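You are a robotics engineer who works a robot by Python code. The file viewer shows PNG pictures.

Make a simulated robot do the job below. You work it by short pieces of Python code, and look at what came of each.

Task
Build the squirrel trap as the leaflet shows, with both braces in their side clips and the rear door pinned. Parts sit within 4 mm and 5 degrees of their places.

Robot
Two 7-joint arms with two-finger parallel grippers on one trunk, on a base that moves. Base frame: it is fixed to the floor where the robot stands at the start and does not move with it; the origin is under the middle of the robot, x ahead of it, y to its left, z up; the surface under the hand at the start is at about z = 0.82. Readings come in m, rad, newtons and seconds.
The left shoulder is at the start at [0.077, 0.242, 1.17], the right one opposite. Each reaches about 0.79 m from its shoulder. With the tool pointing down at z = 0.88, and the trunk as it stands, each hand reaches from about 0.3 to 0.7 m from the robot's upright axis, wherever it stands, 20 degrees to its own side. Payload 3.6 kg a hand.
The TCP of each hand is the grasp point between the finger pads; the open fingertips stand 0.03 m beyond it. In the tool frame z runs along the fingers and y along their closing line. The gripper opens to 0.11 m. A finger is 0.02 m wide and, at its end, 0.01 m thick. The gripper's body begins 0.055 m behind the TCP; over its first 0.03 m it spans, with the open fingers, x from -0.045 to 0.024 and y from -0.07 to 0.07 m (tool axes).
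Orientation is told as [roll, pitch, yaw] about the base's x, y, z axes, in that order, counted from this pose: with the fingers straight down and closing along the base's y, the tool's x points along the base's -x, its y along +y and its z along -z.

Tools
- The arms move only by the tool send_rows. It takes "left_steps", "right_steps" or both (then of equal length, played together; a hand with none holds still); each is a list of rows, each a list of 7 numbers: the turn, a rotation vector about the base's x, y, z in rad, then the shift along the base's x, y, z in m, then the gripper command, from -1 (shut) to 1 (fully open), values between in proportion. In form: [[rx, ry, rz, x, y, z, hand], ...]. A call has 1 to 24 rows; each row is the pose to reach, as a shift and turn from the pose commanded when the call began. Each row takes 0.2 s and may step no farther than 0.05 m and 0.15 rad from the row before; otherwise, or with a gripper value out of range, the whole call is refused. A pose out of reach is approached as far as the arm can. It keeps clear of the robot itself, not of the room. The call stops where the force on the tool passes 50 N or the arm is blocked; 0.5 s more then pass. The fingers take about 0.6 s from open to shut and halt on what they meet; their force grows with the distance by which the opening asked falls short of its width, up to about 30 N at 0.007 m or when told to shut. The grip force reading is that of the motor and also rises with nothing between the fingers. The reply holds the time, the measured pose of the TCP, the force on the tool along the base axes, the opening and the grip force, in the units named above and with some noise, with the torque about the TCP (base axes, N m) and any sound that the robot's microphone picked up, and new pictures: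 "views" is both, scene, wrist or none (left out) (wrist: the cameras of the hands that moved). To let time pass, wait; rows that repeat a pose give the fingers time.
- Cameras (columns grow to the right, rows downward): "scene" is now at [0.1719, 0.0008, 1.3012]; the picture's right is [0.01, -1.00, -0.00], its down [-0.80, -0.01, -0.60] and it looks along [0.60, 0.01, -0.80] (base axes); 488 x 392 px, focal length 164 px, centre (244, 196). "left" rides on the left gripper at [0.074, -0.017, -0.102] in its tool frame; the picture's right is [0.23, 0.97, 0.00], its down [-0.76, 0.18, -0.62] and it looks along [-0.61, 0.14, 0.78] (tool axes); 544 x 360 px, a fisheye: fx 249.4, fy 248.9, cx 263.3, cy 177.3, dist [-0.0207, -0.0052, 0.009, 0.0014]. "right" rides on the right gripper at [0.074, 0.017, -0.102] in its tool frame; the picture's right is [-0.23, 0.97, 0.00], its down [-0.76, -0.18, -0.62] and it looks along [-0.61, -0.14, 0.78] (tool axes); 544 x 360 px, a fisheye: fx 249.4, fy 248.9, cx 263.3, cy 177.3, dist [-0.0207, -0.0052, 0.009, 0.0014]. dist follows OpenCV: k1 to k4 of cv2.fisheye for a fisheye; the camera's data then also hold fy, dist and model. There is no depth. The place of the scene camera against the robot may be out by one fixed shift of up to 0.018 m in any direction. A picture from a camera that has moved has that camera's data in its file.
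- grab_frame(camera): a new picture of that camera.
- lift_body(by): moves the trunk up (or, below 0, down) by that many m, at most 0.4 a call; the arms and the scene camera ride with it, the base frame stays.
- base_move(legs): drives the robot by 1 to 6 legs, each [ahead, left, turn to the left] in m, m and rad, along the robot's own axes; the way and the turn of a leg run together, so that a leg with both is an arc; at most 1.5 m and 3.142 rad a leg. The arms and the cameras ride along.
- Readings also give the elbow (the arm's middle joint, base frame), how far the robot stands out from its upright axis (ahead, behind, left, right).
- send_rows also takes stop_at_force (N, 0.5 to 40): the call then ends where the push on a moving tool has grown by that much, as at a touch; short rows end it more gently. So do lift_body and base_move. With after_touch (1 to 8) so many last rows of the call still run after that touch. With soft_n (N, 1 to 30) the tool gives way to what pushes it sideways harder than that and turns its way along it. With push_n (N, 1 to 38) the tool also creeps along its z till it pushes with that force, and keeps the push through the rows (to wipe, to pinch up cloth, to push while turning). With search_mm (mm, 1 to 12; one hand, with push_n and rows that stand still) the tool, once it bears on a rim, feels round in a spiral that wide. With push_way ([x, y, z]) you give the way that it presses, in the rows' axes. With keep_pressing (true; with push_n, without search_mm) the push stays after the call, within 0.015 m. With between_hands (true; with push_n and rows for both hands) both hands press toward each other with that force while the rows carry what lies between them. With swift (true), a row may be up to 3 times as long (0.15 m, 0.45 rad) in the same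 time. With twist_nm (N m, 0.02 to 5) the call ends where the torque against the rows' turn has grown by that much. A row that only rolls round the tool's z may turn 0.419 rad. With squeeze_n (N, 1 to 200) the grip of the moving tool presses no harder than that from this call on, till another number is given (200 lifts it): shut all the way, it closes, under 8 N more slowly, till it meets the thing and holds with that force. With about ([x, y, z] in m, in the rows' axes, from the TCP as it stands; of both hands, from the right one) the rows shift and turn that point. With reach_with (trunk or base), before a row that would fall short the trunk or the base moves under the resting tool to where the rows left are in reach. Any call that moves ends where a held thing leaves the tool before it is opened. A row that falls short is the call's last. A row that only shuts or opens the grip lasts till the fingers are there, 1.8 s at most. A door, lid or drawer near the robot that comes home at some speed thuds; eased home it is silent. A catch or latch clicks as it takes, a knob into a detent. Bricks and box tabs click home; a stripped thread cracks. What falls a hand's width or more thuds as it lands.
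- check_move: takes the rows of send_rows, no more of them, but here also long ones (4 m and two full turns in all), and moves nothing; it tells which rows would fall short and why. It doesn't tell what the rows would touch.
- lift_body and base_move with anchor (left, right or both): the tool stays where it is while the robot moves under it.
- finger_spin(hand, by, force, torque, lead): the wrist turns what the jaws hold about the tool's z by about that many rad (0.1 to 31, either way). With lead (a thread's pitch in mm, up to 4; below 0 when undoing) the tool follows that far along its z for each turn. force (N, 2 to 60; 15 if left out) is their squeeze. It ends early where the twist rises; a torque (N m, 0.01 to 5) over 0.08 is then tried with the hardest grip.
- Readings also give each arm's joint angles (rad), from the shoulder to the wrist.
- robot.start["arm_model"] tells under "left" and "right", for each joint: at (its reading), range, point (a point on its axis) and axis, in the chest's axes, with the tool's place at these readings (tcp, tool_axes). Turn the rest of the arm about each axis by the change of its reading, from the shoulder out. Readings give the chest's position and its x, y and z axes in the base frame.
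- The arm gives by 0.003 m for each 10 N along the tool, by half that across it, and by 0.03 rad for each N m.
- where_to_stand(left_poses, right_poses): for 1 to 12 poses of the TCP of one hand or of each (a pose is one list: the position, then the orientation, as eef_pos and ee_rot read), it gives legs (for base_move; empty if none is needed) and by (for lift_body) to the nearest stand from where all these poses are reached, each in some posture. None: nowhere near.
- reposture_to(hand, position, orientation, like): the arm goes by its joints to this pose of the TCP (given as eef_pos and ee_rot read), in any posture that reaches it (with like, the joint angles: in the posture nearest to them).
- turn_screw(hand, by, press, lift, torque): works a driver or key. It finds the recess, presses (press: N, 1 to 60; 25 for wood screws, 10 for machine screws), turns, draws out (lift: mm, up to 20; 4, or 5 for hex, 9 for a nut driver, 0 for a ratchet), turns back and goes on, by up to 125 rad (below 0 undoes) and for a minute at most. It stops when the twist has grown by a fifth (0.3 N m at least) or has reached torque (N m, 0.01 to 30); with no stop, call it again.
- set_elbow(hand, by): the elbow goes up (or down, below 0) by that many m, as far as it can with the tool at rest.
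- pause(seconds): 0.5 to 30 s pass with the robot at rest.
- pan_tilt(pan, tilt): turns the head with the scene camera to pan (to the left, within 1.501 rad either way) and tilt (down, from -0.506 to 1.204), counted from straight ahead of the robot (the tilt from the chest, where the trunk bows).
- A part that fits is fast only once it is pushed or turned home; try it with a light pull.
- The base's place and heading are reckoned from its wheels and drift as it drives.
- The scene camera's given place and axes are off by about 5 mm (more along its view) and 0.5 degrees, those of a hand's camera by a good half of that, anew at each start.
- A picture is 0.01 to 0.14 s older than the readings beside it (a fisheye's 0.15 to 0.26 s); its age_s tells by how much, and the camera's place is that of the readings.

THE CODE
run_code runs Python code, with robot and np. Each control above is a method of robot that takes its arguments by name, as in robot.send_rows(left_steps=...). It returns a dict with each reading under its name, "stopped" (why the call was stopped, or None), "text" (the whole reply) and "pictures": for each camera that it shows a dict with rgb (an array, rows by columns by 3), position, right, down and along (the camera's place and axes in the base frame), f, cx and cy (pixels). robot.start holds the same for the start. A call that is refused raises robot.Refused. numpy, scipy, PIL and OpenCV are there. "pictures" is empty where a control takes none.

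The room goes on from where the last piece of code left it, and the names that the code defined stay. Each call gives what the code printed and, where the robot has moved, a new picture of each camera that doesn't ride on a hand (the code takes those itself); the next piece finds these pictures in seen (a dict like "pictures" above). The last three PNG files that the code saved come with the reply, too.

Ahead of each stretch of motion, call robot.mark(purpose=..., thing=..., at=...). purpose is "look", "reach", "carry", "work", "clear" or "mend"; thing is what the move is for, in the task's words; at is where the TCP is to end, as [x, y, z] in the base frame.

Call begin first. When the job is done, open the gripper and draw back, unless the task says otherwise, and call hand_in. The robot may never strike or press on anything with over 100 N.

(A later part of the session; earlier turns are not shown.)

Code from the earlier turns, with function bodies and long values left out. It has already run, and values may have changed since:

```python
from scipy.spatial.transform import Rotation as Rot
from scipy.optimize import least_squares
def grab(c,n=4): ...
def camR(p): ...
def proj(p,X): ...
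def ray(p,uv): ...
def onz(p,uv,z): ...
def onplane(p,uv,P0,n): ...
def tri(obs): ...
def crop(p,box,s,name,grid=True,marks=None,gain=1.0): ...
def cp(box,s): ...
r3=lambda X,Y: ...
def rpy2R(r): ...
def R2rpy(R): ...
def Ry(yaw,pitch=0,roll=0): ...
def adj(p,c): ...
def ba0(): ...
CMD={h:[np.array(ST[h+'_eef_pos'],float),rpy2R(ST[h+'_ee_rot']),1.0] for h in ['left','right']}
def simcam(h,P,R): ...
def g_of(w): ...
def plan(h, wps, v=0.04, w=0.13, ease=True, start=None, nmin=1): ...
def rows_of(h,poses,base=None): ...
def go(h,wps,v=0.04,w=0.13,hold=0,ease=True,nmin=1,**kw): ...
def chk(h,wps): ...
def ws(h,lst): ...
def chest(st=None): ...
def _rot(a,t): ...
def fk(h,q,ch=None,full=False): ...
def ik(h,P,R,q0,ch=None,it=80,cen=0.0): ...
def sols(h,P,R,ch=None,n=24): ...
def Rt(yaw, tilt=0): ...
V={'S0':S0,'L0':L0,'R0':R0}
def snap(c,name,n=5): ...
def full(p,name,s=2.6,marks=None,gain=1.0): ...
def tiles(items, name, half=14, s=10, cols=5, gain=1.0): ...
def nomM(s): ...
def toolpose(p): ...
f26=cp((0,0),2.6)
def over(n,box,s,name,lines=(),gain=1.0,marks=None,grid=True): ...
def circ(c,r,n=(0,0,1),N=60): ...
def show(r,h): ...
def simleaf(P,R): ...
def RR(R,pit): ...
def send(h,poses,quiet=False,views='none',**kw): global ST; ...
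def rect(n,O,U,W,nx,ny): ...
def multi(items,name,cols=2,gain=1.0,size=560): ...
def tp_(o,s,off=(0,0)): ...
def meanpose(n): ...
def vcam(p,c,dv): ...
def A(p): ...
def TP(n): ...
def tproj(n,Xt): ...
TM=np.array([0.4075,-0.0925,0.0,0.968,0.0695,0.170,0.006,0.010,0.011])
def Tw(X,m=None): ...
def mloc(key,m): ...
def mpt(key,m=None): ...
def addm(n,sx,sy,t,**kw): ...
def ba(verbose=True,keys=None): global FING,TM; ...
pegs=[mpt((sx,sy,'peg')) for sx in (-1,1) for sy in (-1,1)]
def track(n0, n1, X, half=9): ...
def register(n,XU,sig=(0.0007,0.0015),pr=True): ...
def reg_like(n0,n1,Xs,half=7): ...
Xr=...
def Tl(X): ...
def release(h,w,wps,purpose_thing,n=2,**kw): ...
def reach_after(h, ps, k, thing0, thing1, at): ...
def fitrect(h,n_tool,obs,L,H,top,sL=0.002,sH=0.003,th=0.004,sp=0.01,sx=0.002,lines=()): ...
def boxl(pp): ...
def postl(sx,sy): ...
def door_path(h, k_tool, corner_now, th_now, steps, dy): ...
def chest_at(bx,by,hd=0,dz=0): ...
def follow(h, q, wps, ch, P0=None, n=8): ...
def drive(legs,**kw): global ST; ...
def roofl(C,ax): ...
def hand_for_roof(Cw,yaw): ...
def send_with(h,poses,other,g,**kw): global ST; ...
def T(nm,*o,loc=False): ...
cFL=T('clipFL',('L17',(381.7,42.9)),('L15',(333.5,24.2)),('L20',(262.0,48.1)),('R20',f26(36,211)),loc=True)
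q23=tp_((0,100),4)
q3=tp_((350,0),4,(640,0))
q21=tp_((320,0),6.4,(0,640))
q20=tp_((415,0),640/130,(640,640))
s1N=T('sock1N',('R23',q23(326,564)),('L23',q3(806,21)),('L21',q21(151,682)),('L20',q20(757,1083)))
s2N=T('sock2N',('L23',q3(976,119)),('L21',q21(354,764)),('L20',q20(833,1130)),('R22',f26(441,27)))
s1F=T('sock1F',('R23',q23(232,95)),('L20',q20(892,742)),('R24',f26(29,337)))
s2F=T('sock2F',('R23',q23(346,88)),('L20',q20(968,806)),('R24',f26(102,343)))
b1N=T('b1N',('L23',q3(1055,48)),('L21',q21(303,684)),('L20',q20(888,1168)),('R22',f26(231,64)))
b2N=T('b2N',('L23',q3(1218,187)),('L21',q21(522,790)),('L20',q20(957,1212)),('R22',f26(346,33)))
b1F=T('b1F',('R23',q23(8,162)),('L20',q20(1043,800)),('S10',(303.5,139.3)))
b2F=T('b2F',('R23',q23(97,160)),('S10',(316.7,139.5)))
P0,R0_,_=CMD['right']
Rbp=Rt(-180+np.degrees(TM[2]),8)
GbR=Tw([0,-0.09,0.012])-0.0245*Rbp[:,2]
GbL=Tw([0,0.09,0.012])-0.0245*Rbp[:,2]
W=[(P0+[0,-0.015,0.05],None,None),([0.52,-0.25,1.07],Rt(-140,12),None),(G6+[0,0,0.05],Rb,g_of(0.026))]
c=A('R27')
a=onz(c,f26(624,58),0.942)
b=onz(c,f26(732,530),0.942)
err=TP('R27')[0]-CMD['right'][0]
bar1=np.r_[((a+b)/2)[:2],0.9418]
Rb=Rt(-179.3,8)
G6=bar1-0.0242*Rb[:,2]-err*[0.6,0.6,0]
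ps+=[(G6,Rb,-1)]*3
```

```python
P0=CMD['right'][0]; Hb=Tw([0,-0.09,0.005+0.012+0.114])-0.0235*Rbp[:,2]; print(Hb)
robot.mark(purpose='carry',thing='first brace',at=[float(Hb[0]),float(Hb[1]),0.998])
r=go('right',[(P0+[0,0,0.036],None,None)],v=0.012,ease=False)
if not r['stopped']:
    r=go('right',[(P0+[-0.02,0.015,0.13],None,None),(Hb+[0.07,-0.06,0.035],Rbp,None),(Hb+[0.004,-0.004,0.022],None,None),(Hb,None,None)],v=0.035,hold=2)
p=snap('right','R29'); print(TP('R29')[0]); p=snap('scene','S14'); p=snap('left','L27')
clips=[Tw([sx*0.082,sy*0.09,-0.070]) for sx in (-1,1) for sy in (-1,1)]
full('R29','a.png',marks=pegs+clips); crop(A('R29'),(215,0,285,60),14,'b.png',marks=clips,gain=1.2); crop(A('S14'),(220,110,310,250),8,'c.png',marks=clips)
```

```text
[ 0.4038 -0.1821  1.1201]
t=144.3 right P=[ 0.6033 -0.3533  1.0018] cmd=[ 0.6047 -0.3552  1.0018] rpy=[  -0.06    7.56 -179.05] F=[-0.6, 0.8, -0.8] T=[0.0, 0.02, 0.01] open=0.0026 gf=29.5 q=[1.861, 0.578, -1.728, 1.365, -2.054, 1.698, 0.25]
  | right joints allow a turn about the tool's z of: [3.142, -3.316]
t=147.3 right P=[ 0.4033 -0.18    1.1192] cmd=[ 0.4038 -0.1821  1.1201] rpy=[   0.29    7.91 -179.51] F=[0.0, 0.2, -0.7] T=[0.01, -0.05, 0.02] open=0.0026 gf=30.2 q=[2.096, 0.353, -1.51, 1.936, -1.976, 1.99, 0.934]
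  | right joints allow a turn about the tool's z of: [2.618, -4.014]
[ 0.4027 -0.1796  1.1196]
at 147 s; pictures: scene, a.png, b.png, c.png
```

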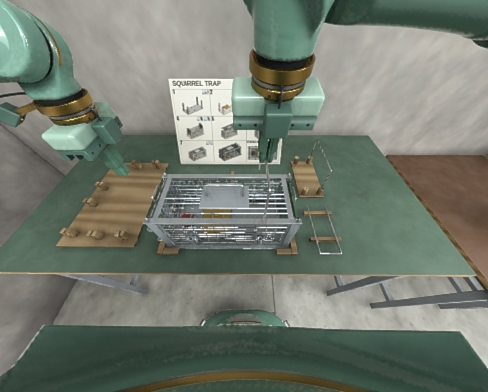

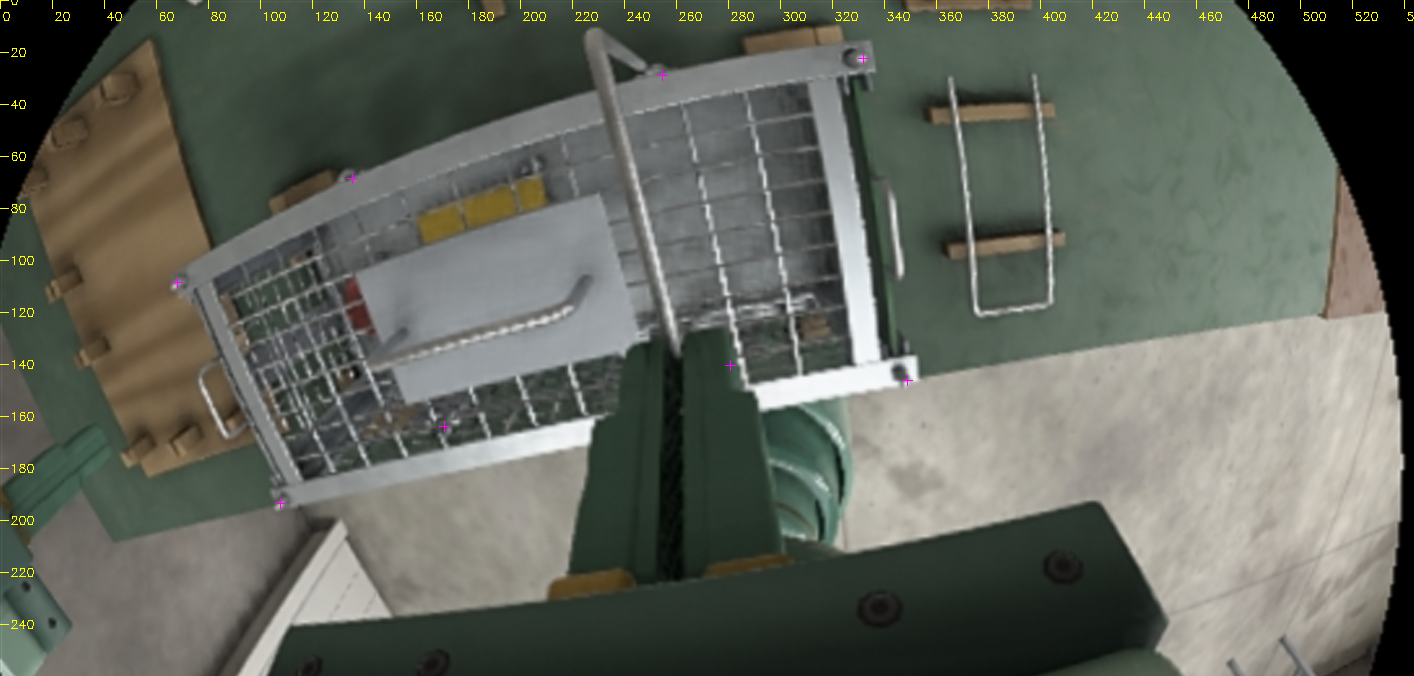

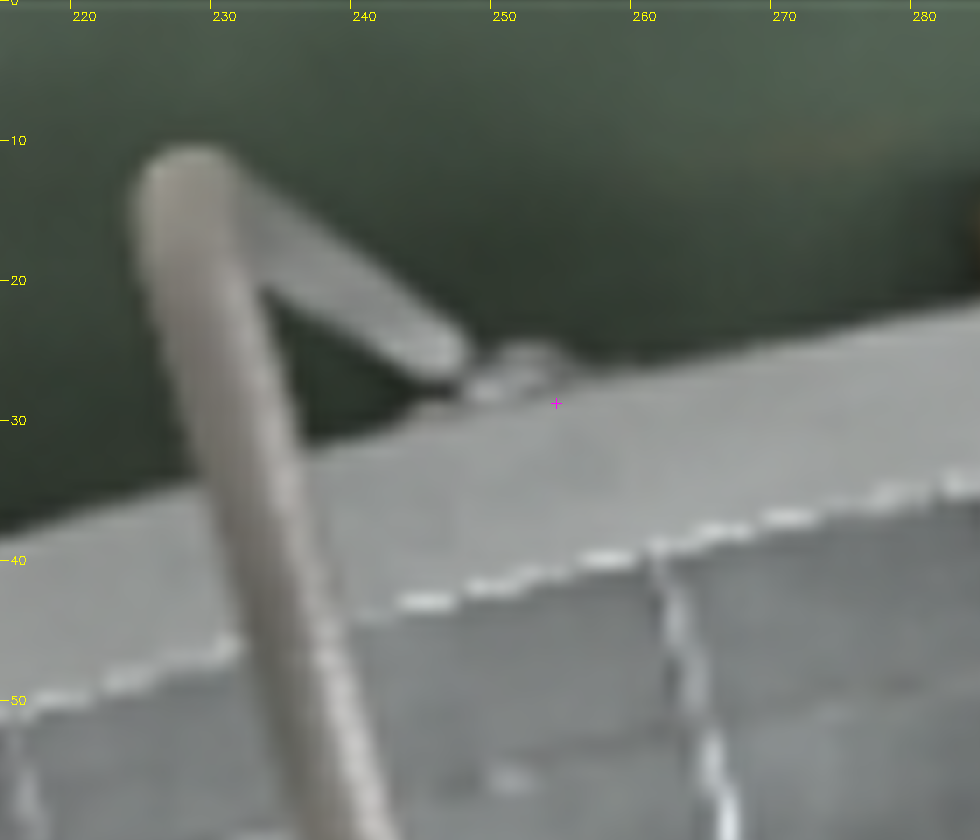

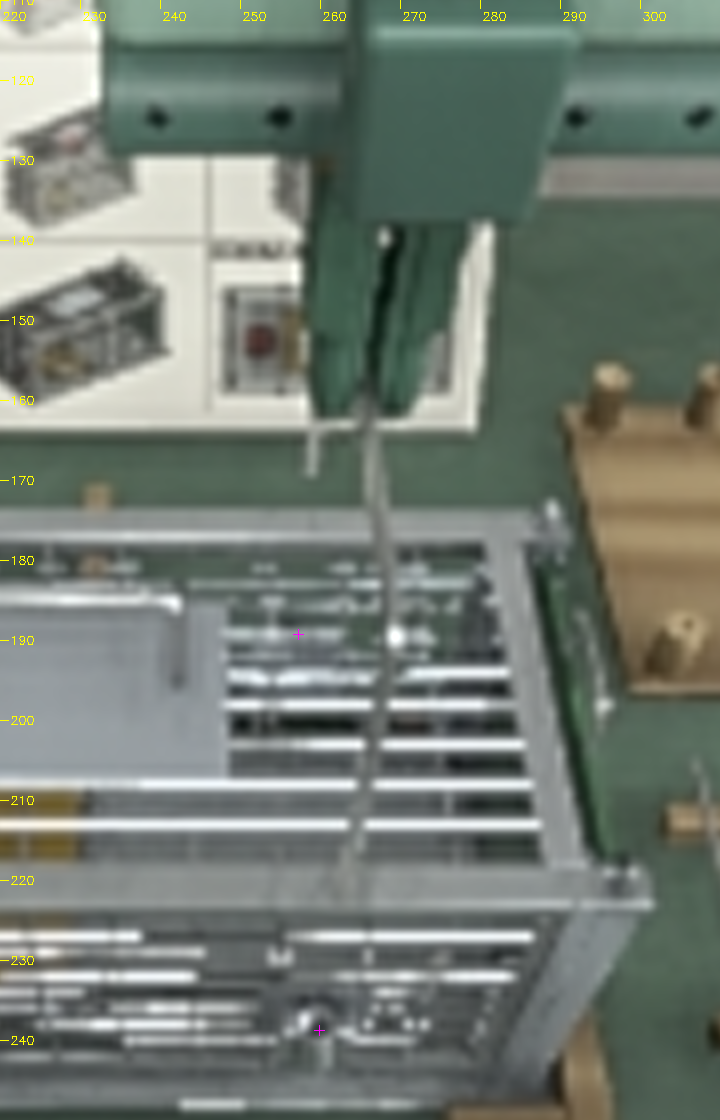

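```python
it=[('R29',proj(A('R29'),Tw([sx*TM[4],sy*TM[5],0.003])),f'{sx}{sy}') for sx in (-1,1) for sy in (-1,1)]+[('S14',(263,222.5),'nt'),('S14',(258.8,169.3),'ft'),('S14',proj(A('S14'),clips[0]),'clipNR'),('S14',proj(A('S14'),clips[1]),'clipNL')]
tiles(it,'a.png',half=10,s=16,cols=4,gain=1.1)
X=T('tip',('R29',(246.2,25.1)),('S14',(258.8,169.3)),loc=True)
P,R=TP('R29'); print(Tl(P)*1000)
```

```text
tip [ 81.2777 -87.7839  17.5828] [[0.98, -0.04], [-0.33, -0.07]]
[ -4.3433 -87.5282 153.7598]
at 147 s; pictures: a.png
```

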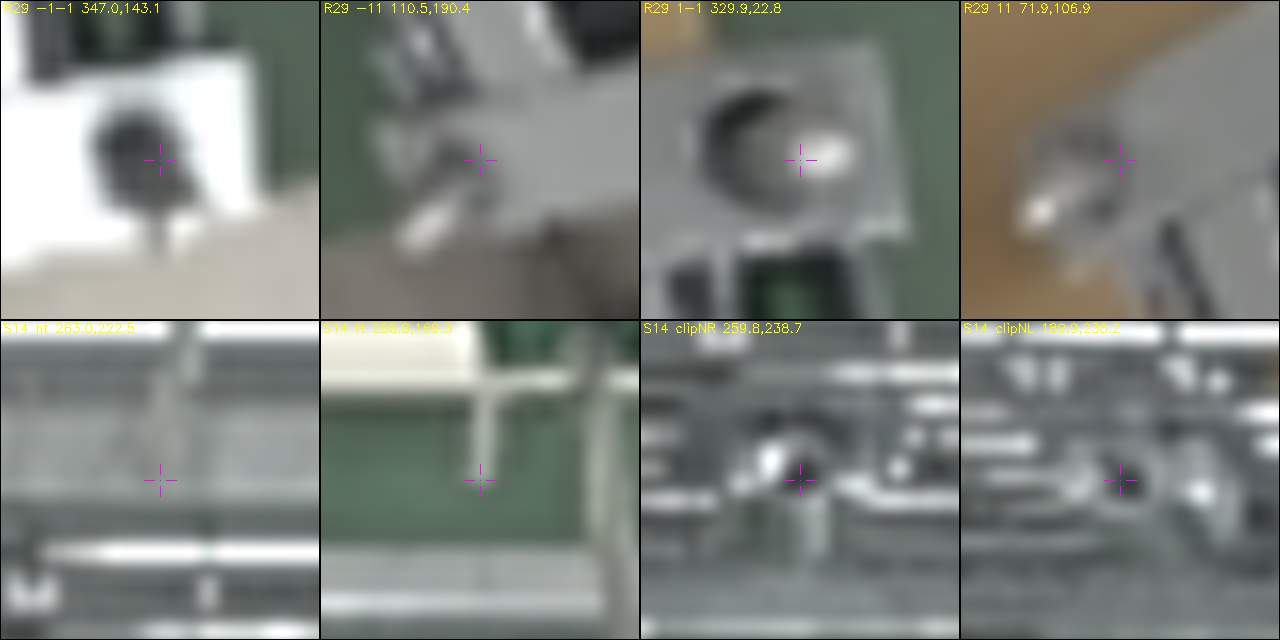

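```python
hole=lambda sx,sy:Tw([sx*TM[4],sy*TM[5],0.0025])
register('R29',[(hole(-1,-1),(345.4,142.6)),(hole(-1,1),(109.4,192.0)),(hole(1,-1),(327.7,22.2)),(hole(1,1),(69.4,107.6))],sig=(0.001,0.002))
def fitbrace(nt,obs,lines=(),Lg=0.112,sL=0.003,x0t=None):
    P,R=TP(nt); R0b=Rot.from_euler('y',-8,degrees=True).as_matrix()  # brace axes in tool: x along bar (to far), z down the legs
    def pt(x,k):
        Rr=R@R0b@Rot.from_rotvec(x[3:6]).as_matrix()
        return P+R@(np.array([0,0,0.0235])+x[:3])+Rr@np.array([k[0]*x[7]/2,0,k[1]*x[6]])
    def ld(x,n,k0,k1,uv):
        a,b=pt(x,k0),pt(x,k1); c=A(n); nn=np.cross(a-c['position'],b-c['position']); return ray(c,uv)@nn/np.linalg.norm(nn)*c['f']/0.3
    x0=np.r_[np.zeros(6),Lg,0.164]; sg=np.r_[0.002,0.0003,0.0015,0.05,0.015,0.01,sL,0.0007]
    f=lambda x:np.r_[np.concatenate([(proj(A(n),pt(x,k))-uv)/(0.35) for n,k,uv in obs]+[[ld(x,*l) for l in lines]]),(x-x0)/sg]
    s=least_squares(f,x0,x_scale=1e-3,loss='soft_l1'); print('fit',s.x,'res',(s.fun[:-8]*0.35).round(1))
    for k in [(1,0),(-1,0),(1,1),(-1,1)]: print(k,Tl(pt(s.x,k))*1000)
    return {k:(pt(s.x,k)-P)@R for k in [(1,0),(-1,0),(1,1),(-1,1)]}
BT=fitbrace('R29',[('R29',(1,1),(246.2,25.1)),('R29',(1,0),(228.8,14.5)),('S14',(1,1),(258.8,169.0)),('S14',(-1,0),(269.3,189.8))],[('R29',(1,0),(-1,0),(239.5,59.5)),('R29',(1,0),(-1,0),f26(667,325)),('S14',(-1,0),(-1,1),(263.4,218.0)),('S14',(-1,0),(-1,1),(265.8,206.0))])
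print('clip FR seen at',Tl(onz(A('R29'),(252.6,28.9),TM[3]-0.070))*1000)
```

```text
R29 dv [-0.6 -0.5 -1.  -6.1  0.6 -2. ] res [ 0.   0.1 -0.4 -0.8  0.   0.   0.6  0.1]
fit [-0.001   0.0001 -0.0032  0.0068  0.0221  0.0035  0.1137  0.1628] res [ 0.   0.4 -1.  -0.2  0.2 -0.1 -0.4  0.5  0.2  0.1 -0.  -0. ]
(1, 0) [ 78.1967 -88.9972 133.7832]
(-1, 0) [-84.6236 -88.6079 131.1637]
(1, 1) [ 80.0255 -89.0798  20.0941]
(-1, 1) [-82.7948 -88.6905  17.4746]
clip FR seen at [ 81.6618 -90.0171 -70.    ]
at 147 s; pictures: none, as the robot has not moved
```

```python
P0,R0_,_=CMD['right']; tipc=(BT[(1,1)]+BT[(-1,1)])/2
Rn=Rot.from_rotvec([0,0.009,0]).as_matrix()@R0_; Pn=P0+R0_@tipc+[0.0011,-0.0012,0]-Rn@tipc; print(Pn)
r=go('right',[(Pn+[0,0,-0.008],Rn,None),([Pn[0],Pn[1],1.043],Rn,None)],v=0.008,ease=False,stop_at_force=4,hold=1)
p=snap('right','R30'); print(Tl(TP('R30')[0])*1000); p=snap('scene','S15')
crop(A('R30'),(215,0,285,60),14,'b.png',marks=clips,gain=1.2); crop(A('S15'),(235,195,285,250),16,'c.png')
```

```text
[ 0.4061 -0.1833  1.1201]
t=150.9 right P=[ 0.4074 -0.1824  1.0415] cmd=[ 0.4061 -0.1833  1.043 ] rpy=[   0.17    7.33 -179.51] F=[-0.1, -0.1, -1.1] T=[0.0, 0.0, 0.02] open=0.0026 gf=30.1 q=[1.944, 0.363, -1.597, 2.004, -2.091, 1.871, 1.033]
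  | right joints allow a turn about the tool's z of: [2.443, -4.014]
[  0.4039 -90.2455  75.9842]
at 151 s; pictures: scene, b.png, c.png
```

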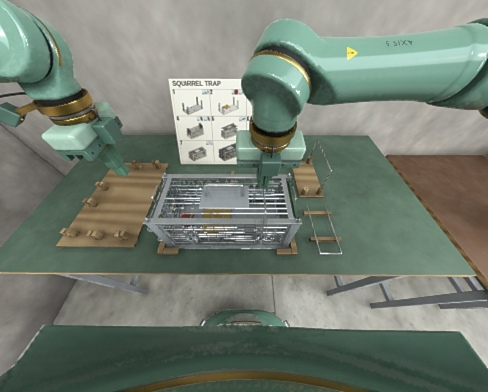

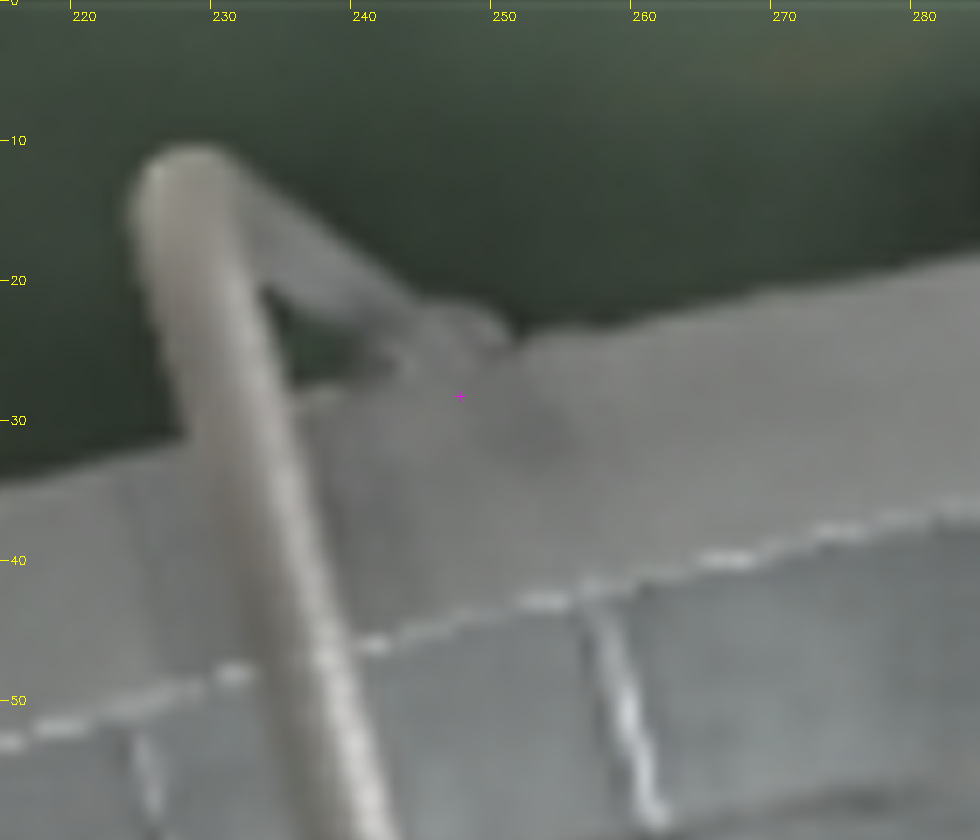

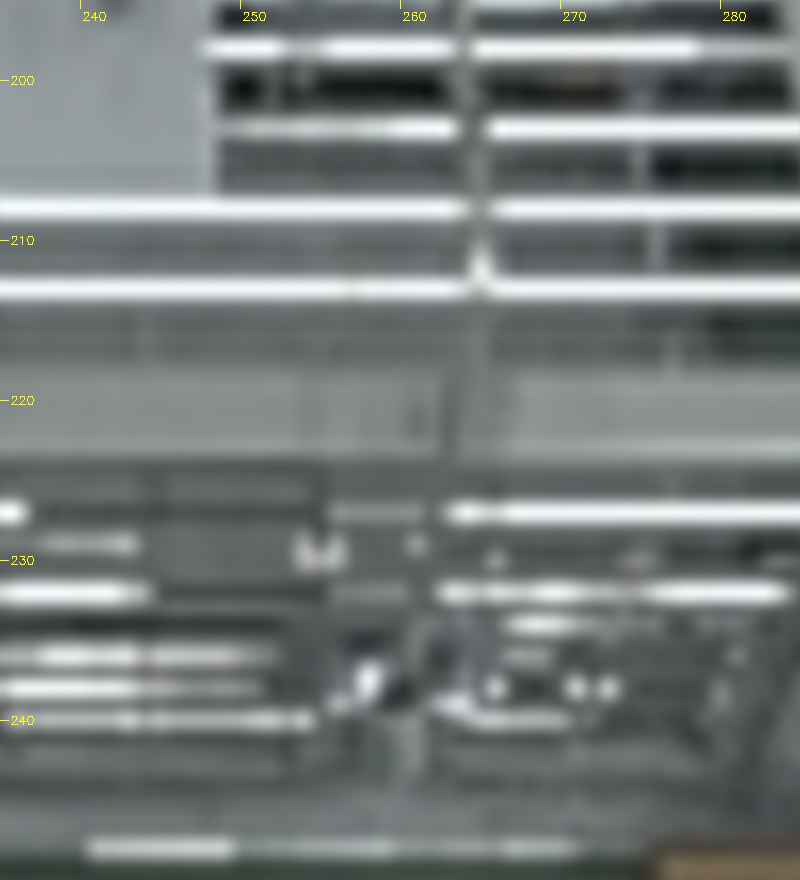

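```python
P0=CMD['right'][0]+[-0.0009,0.0007,0]
r=go('right',[(P0+[0,0,-0.005],None,None),([P0[0],P0[1],1.0025],None,None)],v=0.004,ease=False,stop_at_force=5)
p=snap('right','R31'); print(Tl(TP('R31')[0])*1000); p=snap('scene','S16')
crop(A('R31'),(215,0,285,60),14,'b.png',marks=clips,gain=1.2); crop(A('S16'),(235,195,285,250),16,'c.png'); full('R31','a.png')
```

```text
t=153.5 right P=[ 0.4068 -0.182   1.002 ] cmd=[ 0.4052 -0.1826  1.0025] rpy=[   0.17    7.33 -179.51] F=[0.3, 0.4, 0.4] T=[-0.04, 0.03, -0.01] open=0.0026 gf=30.3 q=[1.868, 0.358, -1.649, 2.026, -2.164, 1.815, 1.093]
  | right joints allow a turn about the tool's z of: [2.269, -4.189]
[ -1.5394 -89.5829  35.8978]
at 154 s; pictures: scene, b.png, c.png, a.png
```

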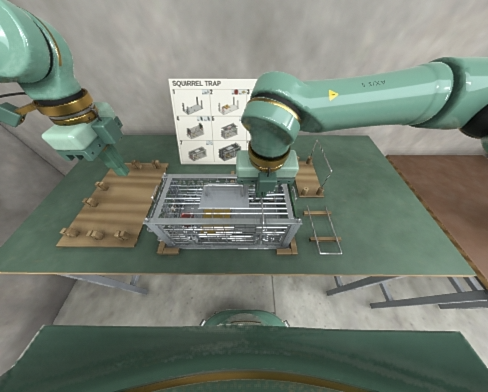

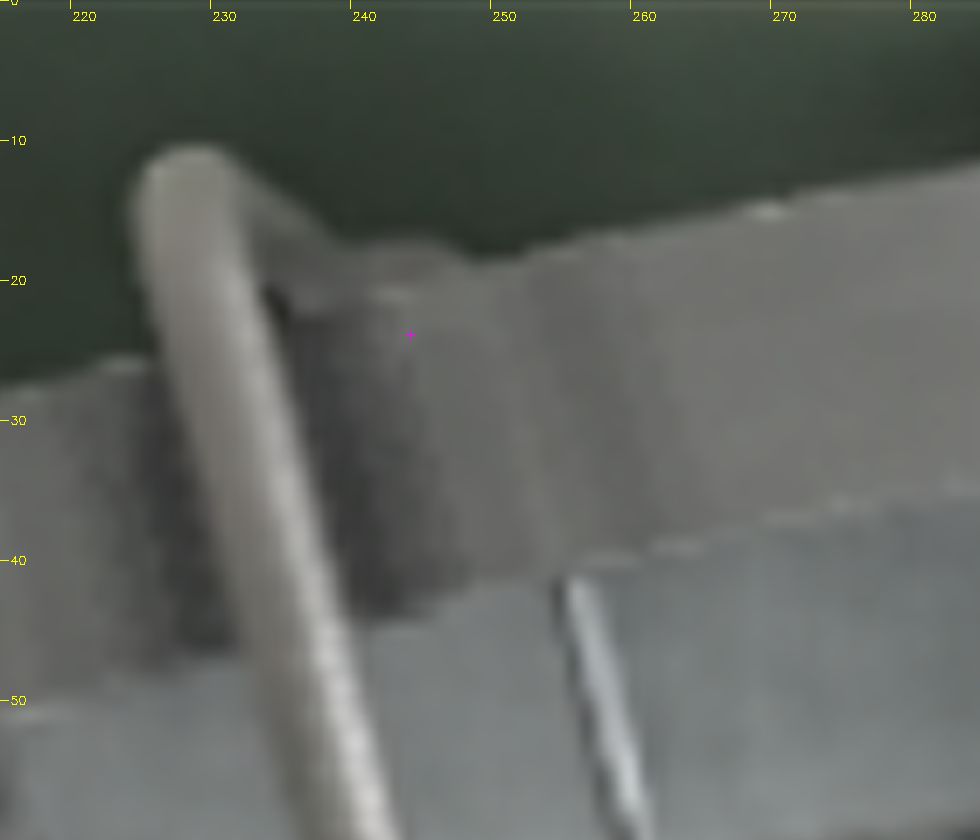

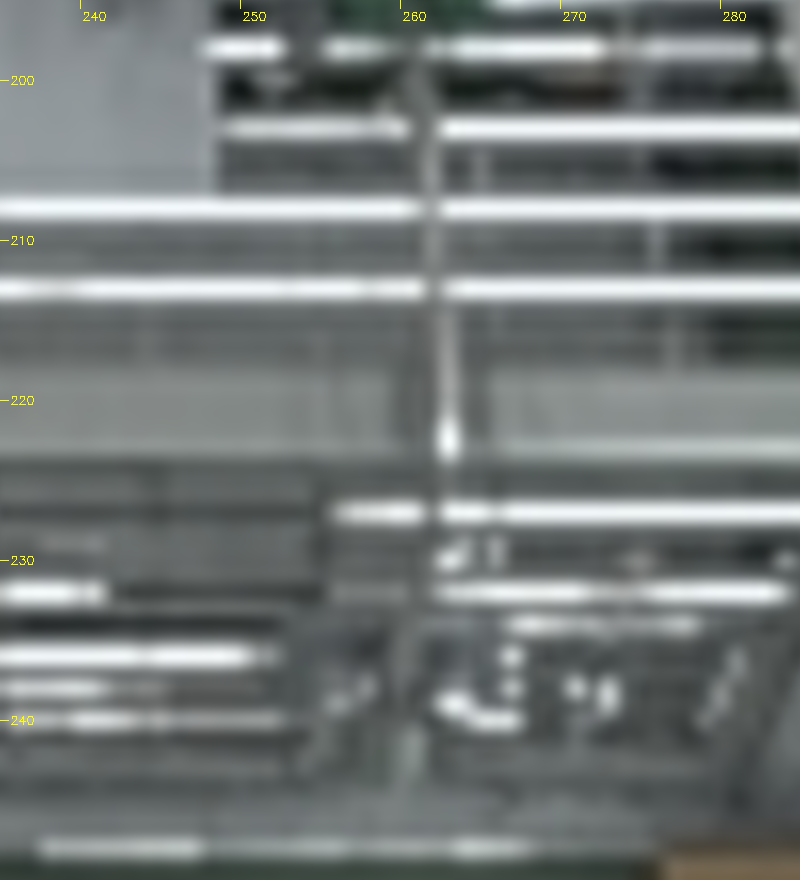

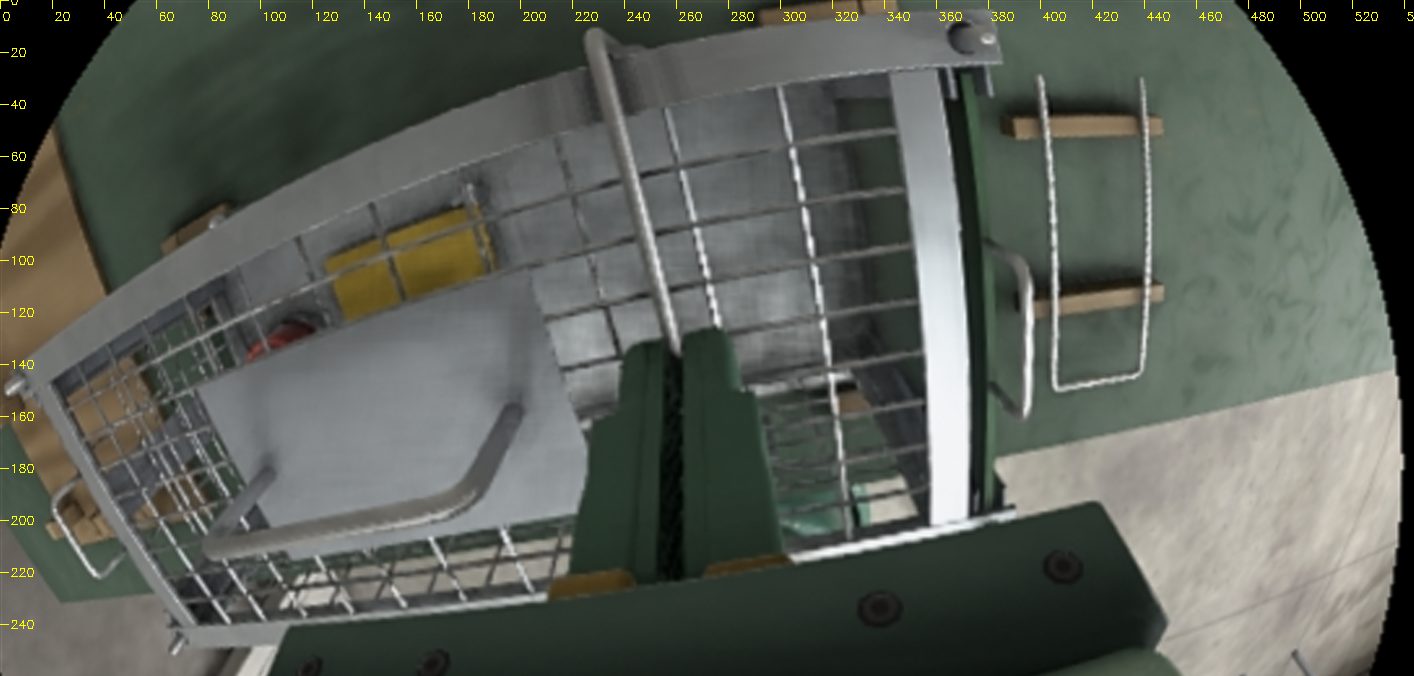

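```python
P0,R0_,_=CMD['right']
robot.mark(purpose='clear',thing='first brace',at=[float(a) for a in P0+[0,0,0.02]])
r=send('right',release('right',0.02,[(P0+[0,0,0.02],None,None)],'',v=0.012,ease=False)+[(P0+[0,0,0.02],R0_,g_of(0.02))])
p=snap('right','R32'); print(Tl(TP('R32')[0])*1000); p=snap('scene','S17')
def bracel(y,z,Lg=0.1137): return [Tw([[0.082,y,z-Lg],[0.082,y,z]]+[[x,y,z] for x in np.linspace(0.082,-0.082,20)]+[[-0.082,y,z-Lg]])]
over('R32',(205,0,305,100),9,'b.png',bracel(-0.09,0.0045)+bracel(-0.09,0.014),gain=1.2); over('S17',(235,165,285,250),12,'c.png',bracel(-0.09,0.0045)+bracel(-0.09,0.014)); full('R32','a.png')
```

```text
t=155.0 right P=[ 0.4057 -0.181   1.0202] cmd=[ 0.4052 -0.1826  1.0225] rpy=[   0.17    7.33 -179.51] F=[-0.1, 0.1, 0.2] T=[0.0, 0.04, 0.01] open=0.0197 gf=0.2 q=[1.904, 0.358, -1.623, 2.016, -2.128, 1.841, 1.066]
  | right joints allow a turn about the tool's z of: [2.443, -4.189]
[ -1.4313 -89.3025  54.7464]
at 155 s; pictures: scene, b.png, c.png, a.png
```

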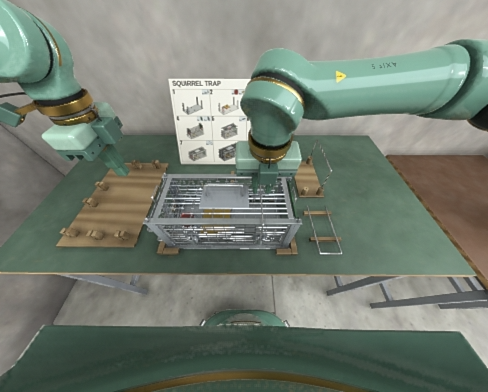

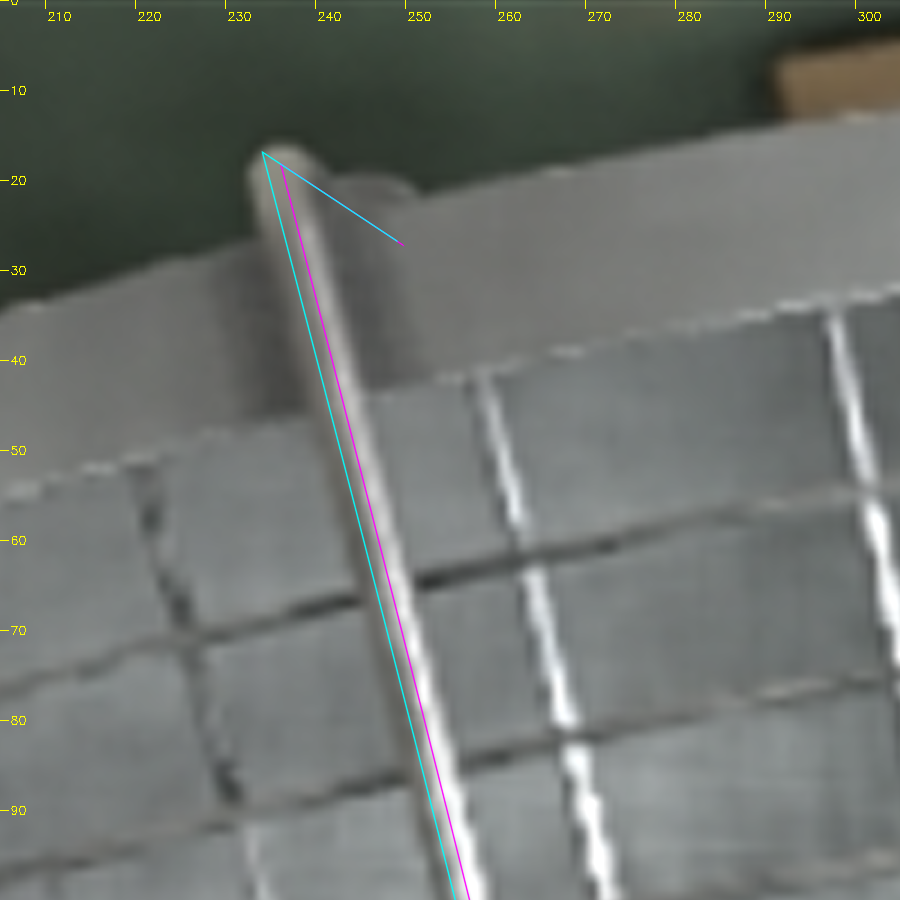

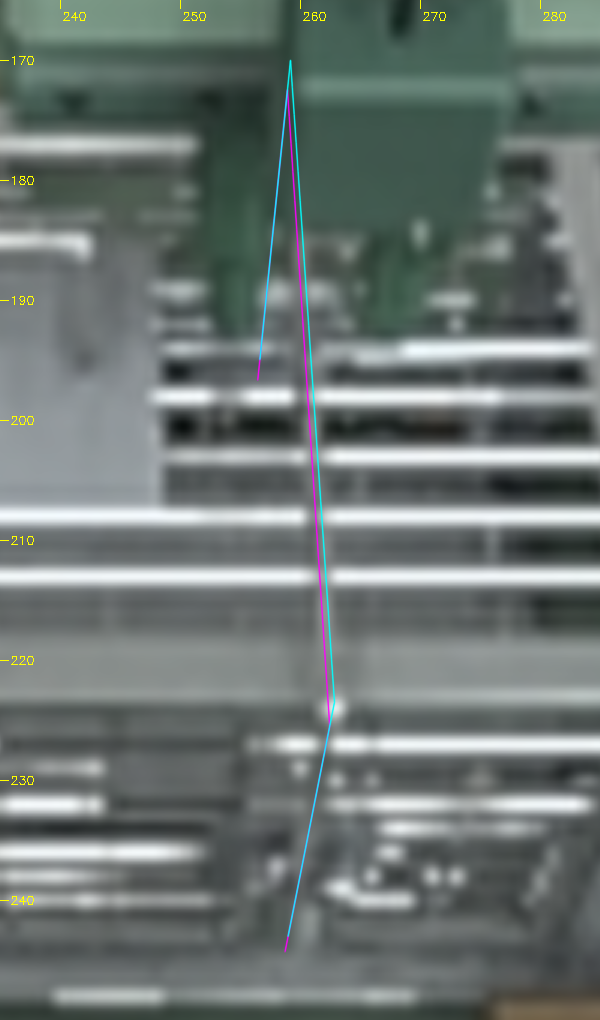

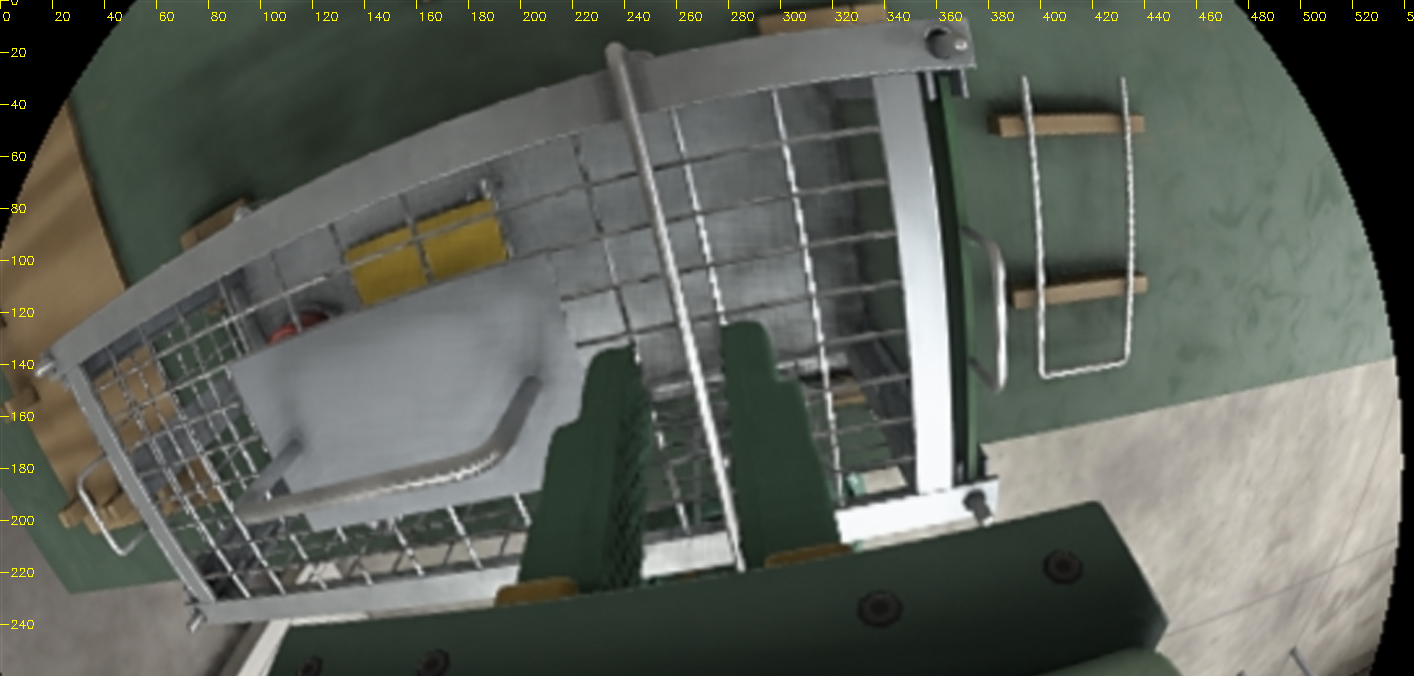

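```python
bar2=np.array([0.609,-0.4050,0.9422]); Rb=Rt(-179.3,8); G7=bar2-0.0240*Rb[:,2]+[-0.0006,-0.0005,0.0003]; print(G7)
robot.mark(purpose='reach',thing='second brace',at=[float(a) for a in G7])
ps=plan('right',[([0.46,-0.25,1.06],Rb,None),([0.585,-0.385,1.04],None,g_of(0.024)),(G7+[0,0,0.025],None,None)],v=0.04)
ps+=plan('right',[(G7,Rb,g_of(0.022))],v=0.012,ease=False,start=ps[-1])
ps+=[(G7,Rb,-1)]*3
r=send('right',ps)
p=snap('right','R33'); print(TP('R33')[0])
full('R33','a.png',marks=[s2N,s2F,b2N,b2F])
```

```text
[ 0.6051 -0.4055  0.9663]
t=158.8 right P=[ 0.6072 -0.4046  0.9649] cmd=[ 0.6051 -0.4055  0.9663] rpy=[   0.11    7.73 -179.28] F=[-0.4, 0.6, 0.3] T=[-0.01, 0.04, -0.12] open=0.0025 gf=29.5 q=[1.806, 0.674, -1.758, 1.36, -2.046, 1.604, 0.201]
  | right joints allow a turn about the tool's z of: [3.142, -3.142]
[ 0.6061 -0.4042  0.9656]
at 159 s; pictures: scene, a.png
```

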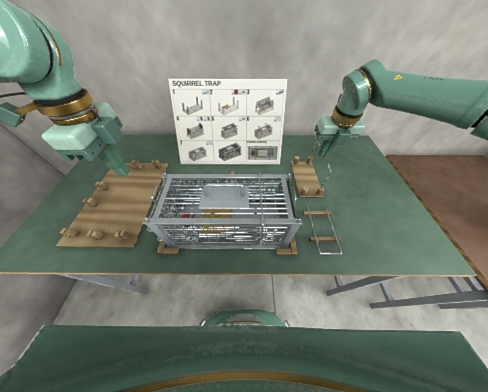

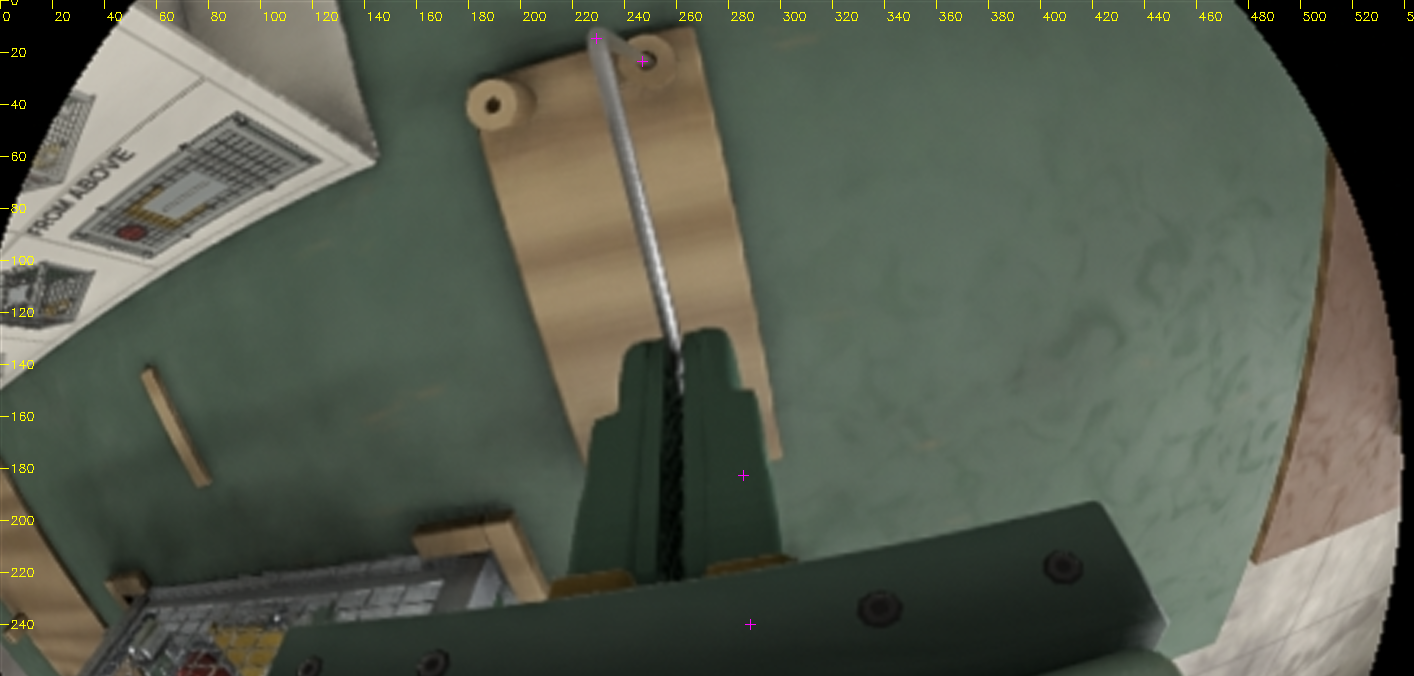

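```python
P0=CMD['right'][0]; Rb2=Rot.from_rotvec([0,0.007,0]).as_matrix()@Rbp; Hb=Tw([-0.0015,0.089,0.1535]); print(Hb)
W=[(P0+[-0.02,0.02,0.13],None,None),([0.5,-0.2,1.165],Rb2,None),(Hb+[0.004,-0.015,0.035],None,None),(Hb,None,None)]
chk('right',[(P0+[0,0,0.036],None,None)]+W+[(Hb-[0,0,0.118],None,None)])
robot.mark(purpose='carry',thing='second brace',at=[float(Hb[0]),float(Hb[1]),1.002])
r=go('right',[(P0+[0,0,0.036],None,None)],v=0.012,ease=False)
if not r['stopped']:
    r=go('right',W,v=0.04,hold=2)
p=snap('right','R34'); print(TP('R34')[0]); p=snap('scene','S18'); p=snap('left','L28')
full('R34','a.png',marks=pegs+clips); crop(A('R34'),(215,0,285,60),14,'b.png',marks=clips,gain=1.2); full('L28','c.png',marks=clips)
```

```text
[ 0.4046 -0.003   1.1193]
every row is in reach
t=160.0 right P=[ 0.6059 -0.4038  1.0011] cmd=[ 0.6051 -0.4055  1.0023] rpy=[   0.06    7.68 -179.05] F=[0.3, -0.4, -0.6] T=[-0.05, 0.01, -0.01] open=0.0025 gf=30.1 q=[1.876, 0.675, -1.756, 1.363, -2.032, 1.674, 0.161]
  | right joints allow a turn about the tool's z of: [3.142, -3.142]
t=163.7 right P=[ 0.4043 -0.001   1.1181] cmd=[ 0.4046 -0.003   1.1193] rpy=[   0.      7.28 -179.16] F=[0.3, 0.6, -0.2] T=[0.01, 0.0, 0.01] open=0.0025 gf=29.5 q=[2.103, -0.229, -1.527, 1.328, -1.981, 1.972, 0.908]
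  | right joints allow a turn about the tool's z of: [2.443, -1.222]
[ 0.4035 -0.0003  1.1183]
at 164 s; pictures: scene, a.png, b.png, c.png
```

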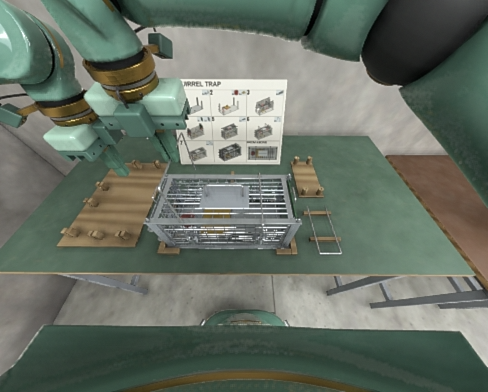

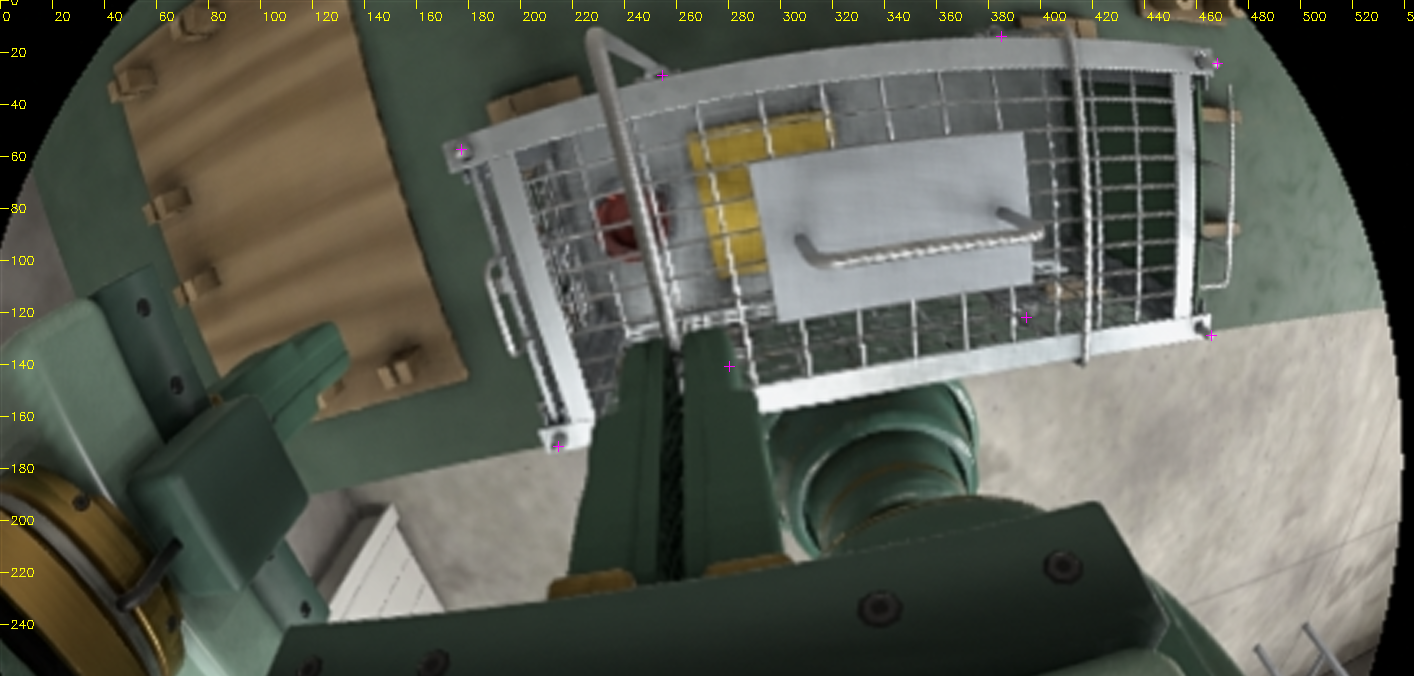

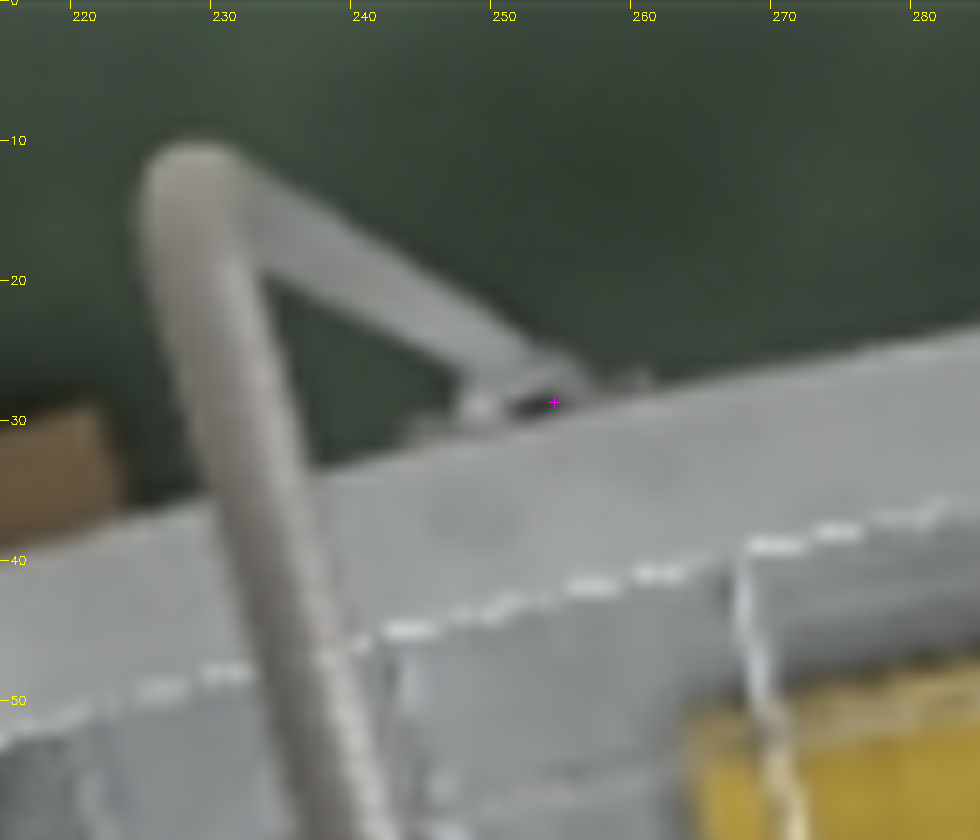

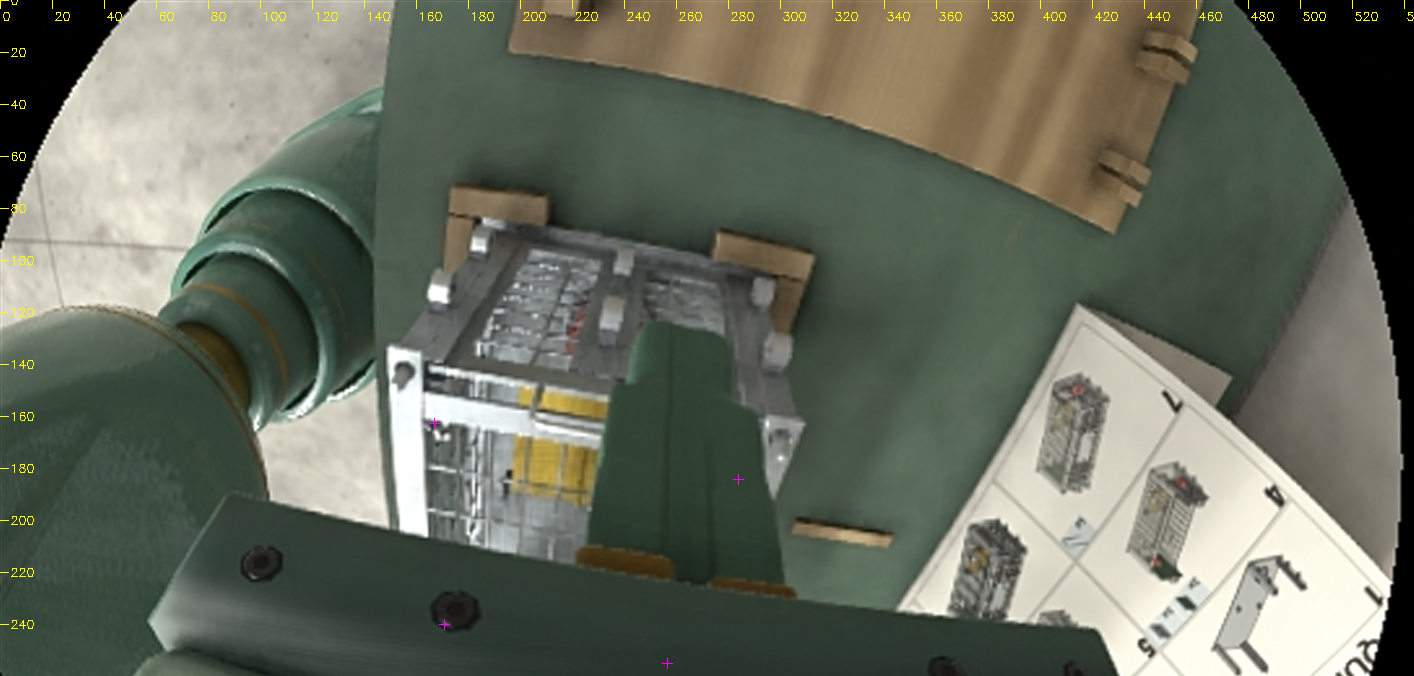

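```python
it=[('R34',proj(A('R34'),hole(sx,sy)),f'{sx}{sy}') for sx in (-1,1) for sy in (-1,1)]+[('R34',(411,12),'b1F'),('R34',(417,138),'b1N'),('R34',(251,26),'tip'),('R32',(236,19),'b1F')]
tiles(it,'a.png',half=10,s=16,cols=4,gain=1.1)
crop(A('S18'),(150,120,210,250),9,'b.png',marks=clips)
```

```text
at 164 s; pictures: a.png, b.png
```

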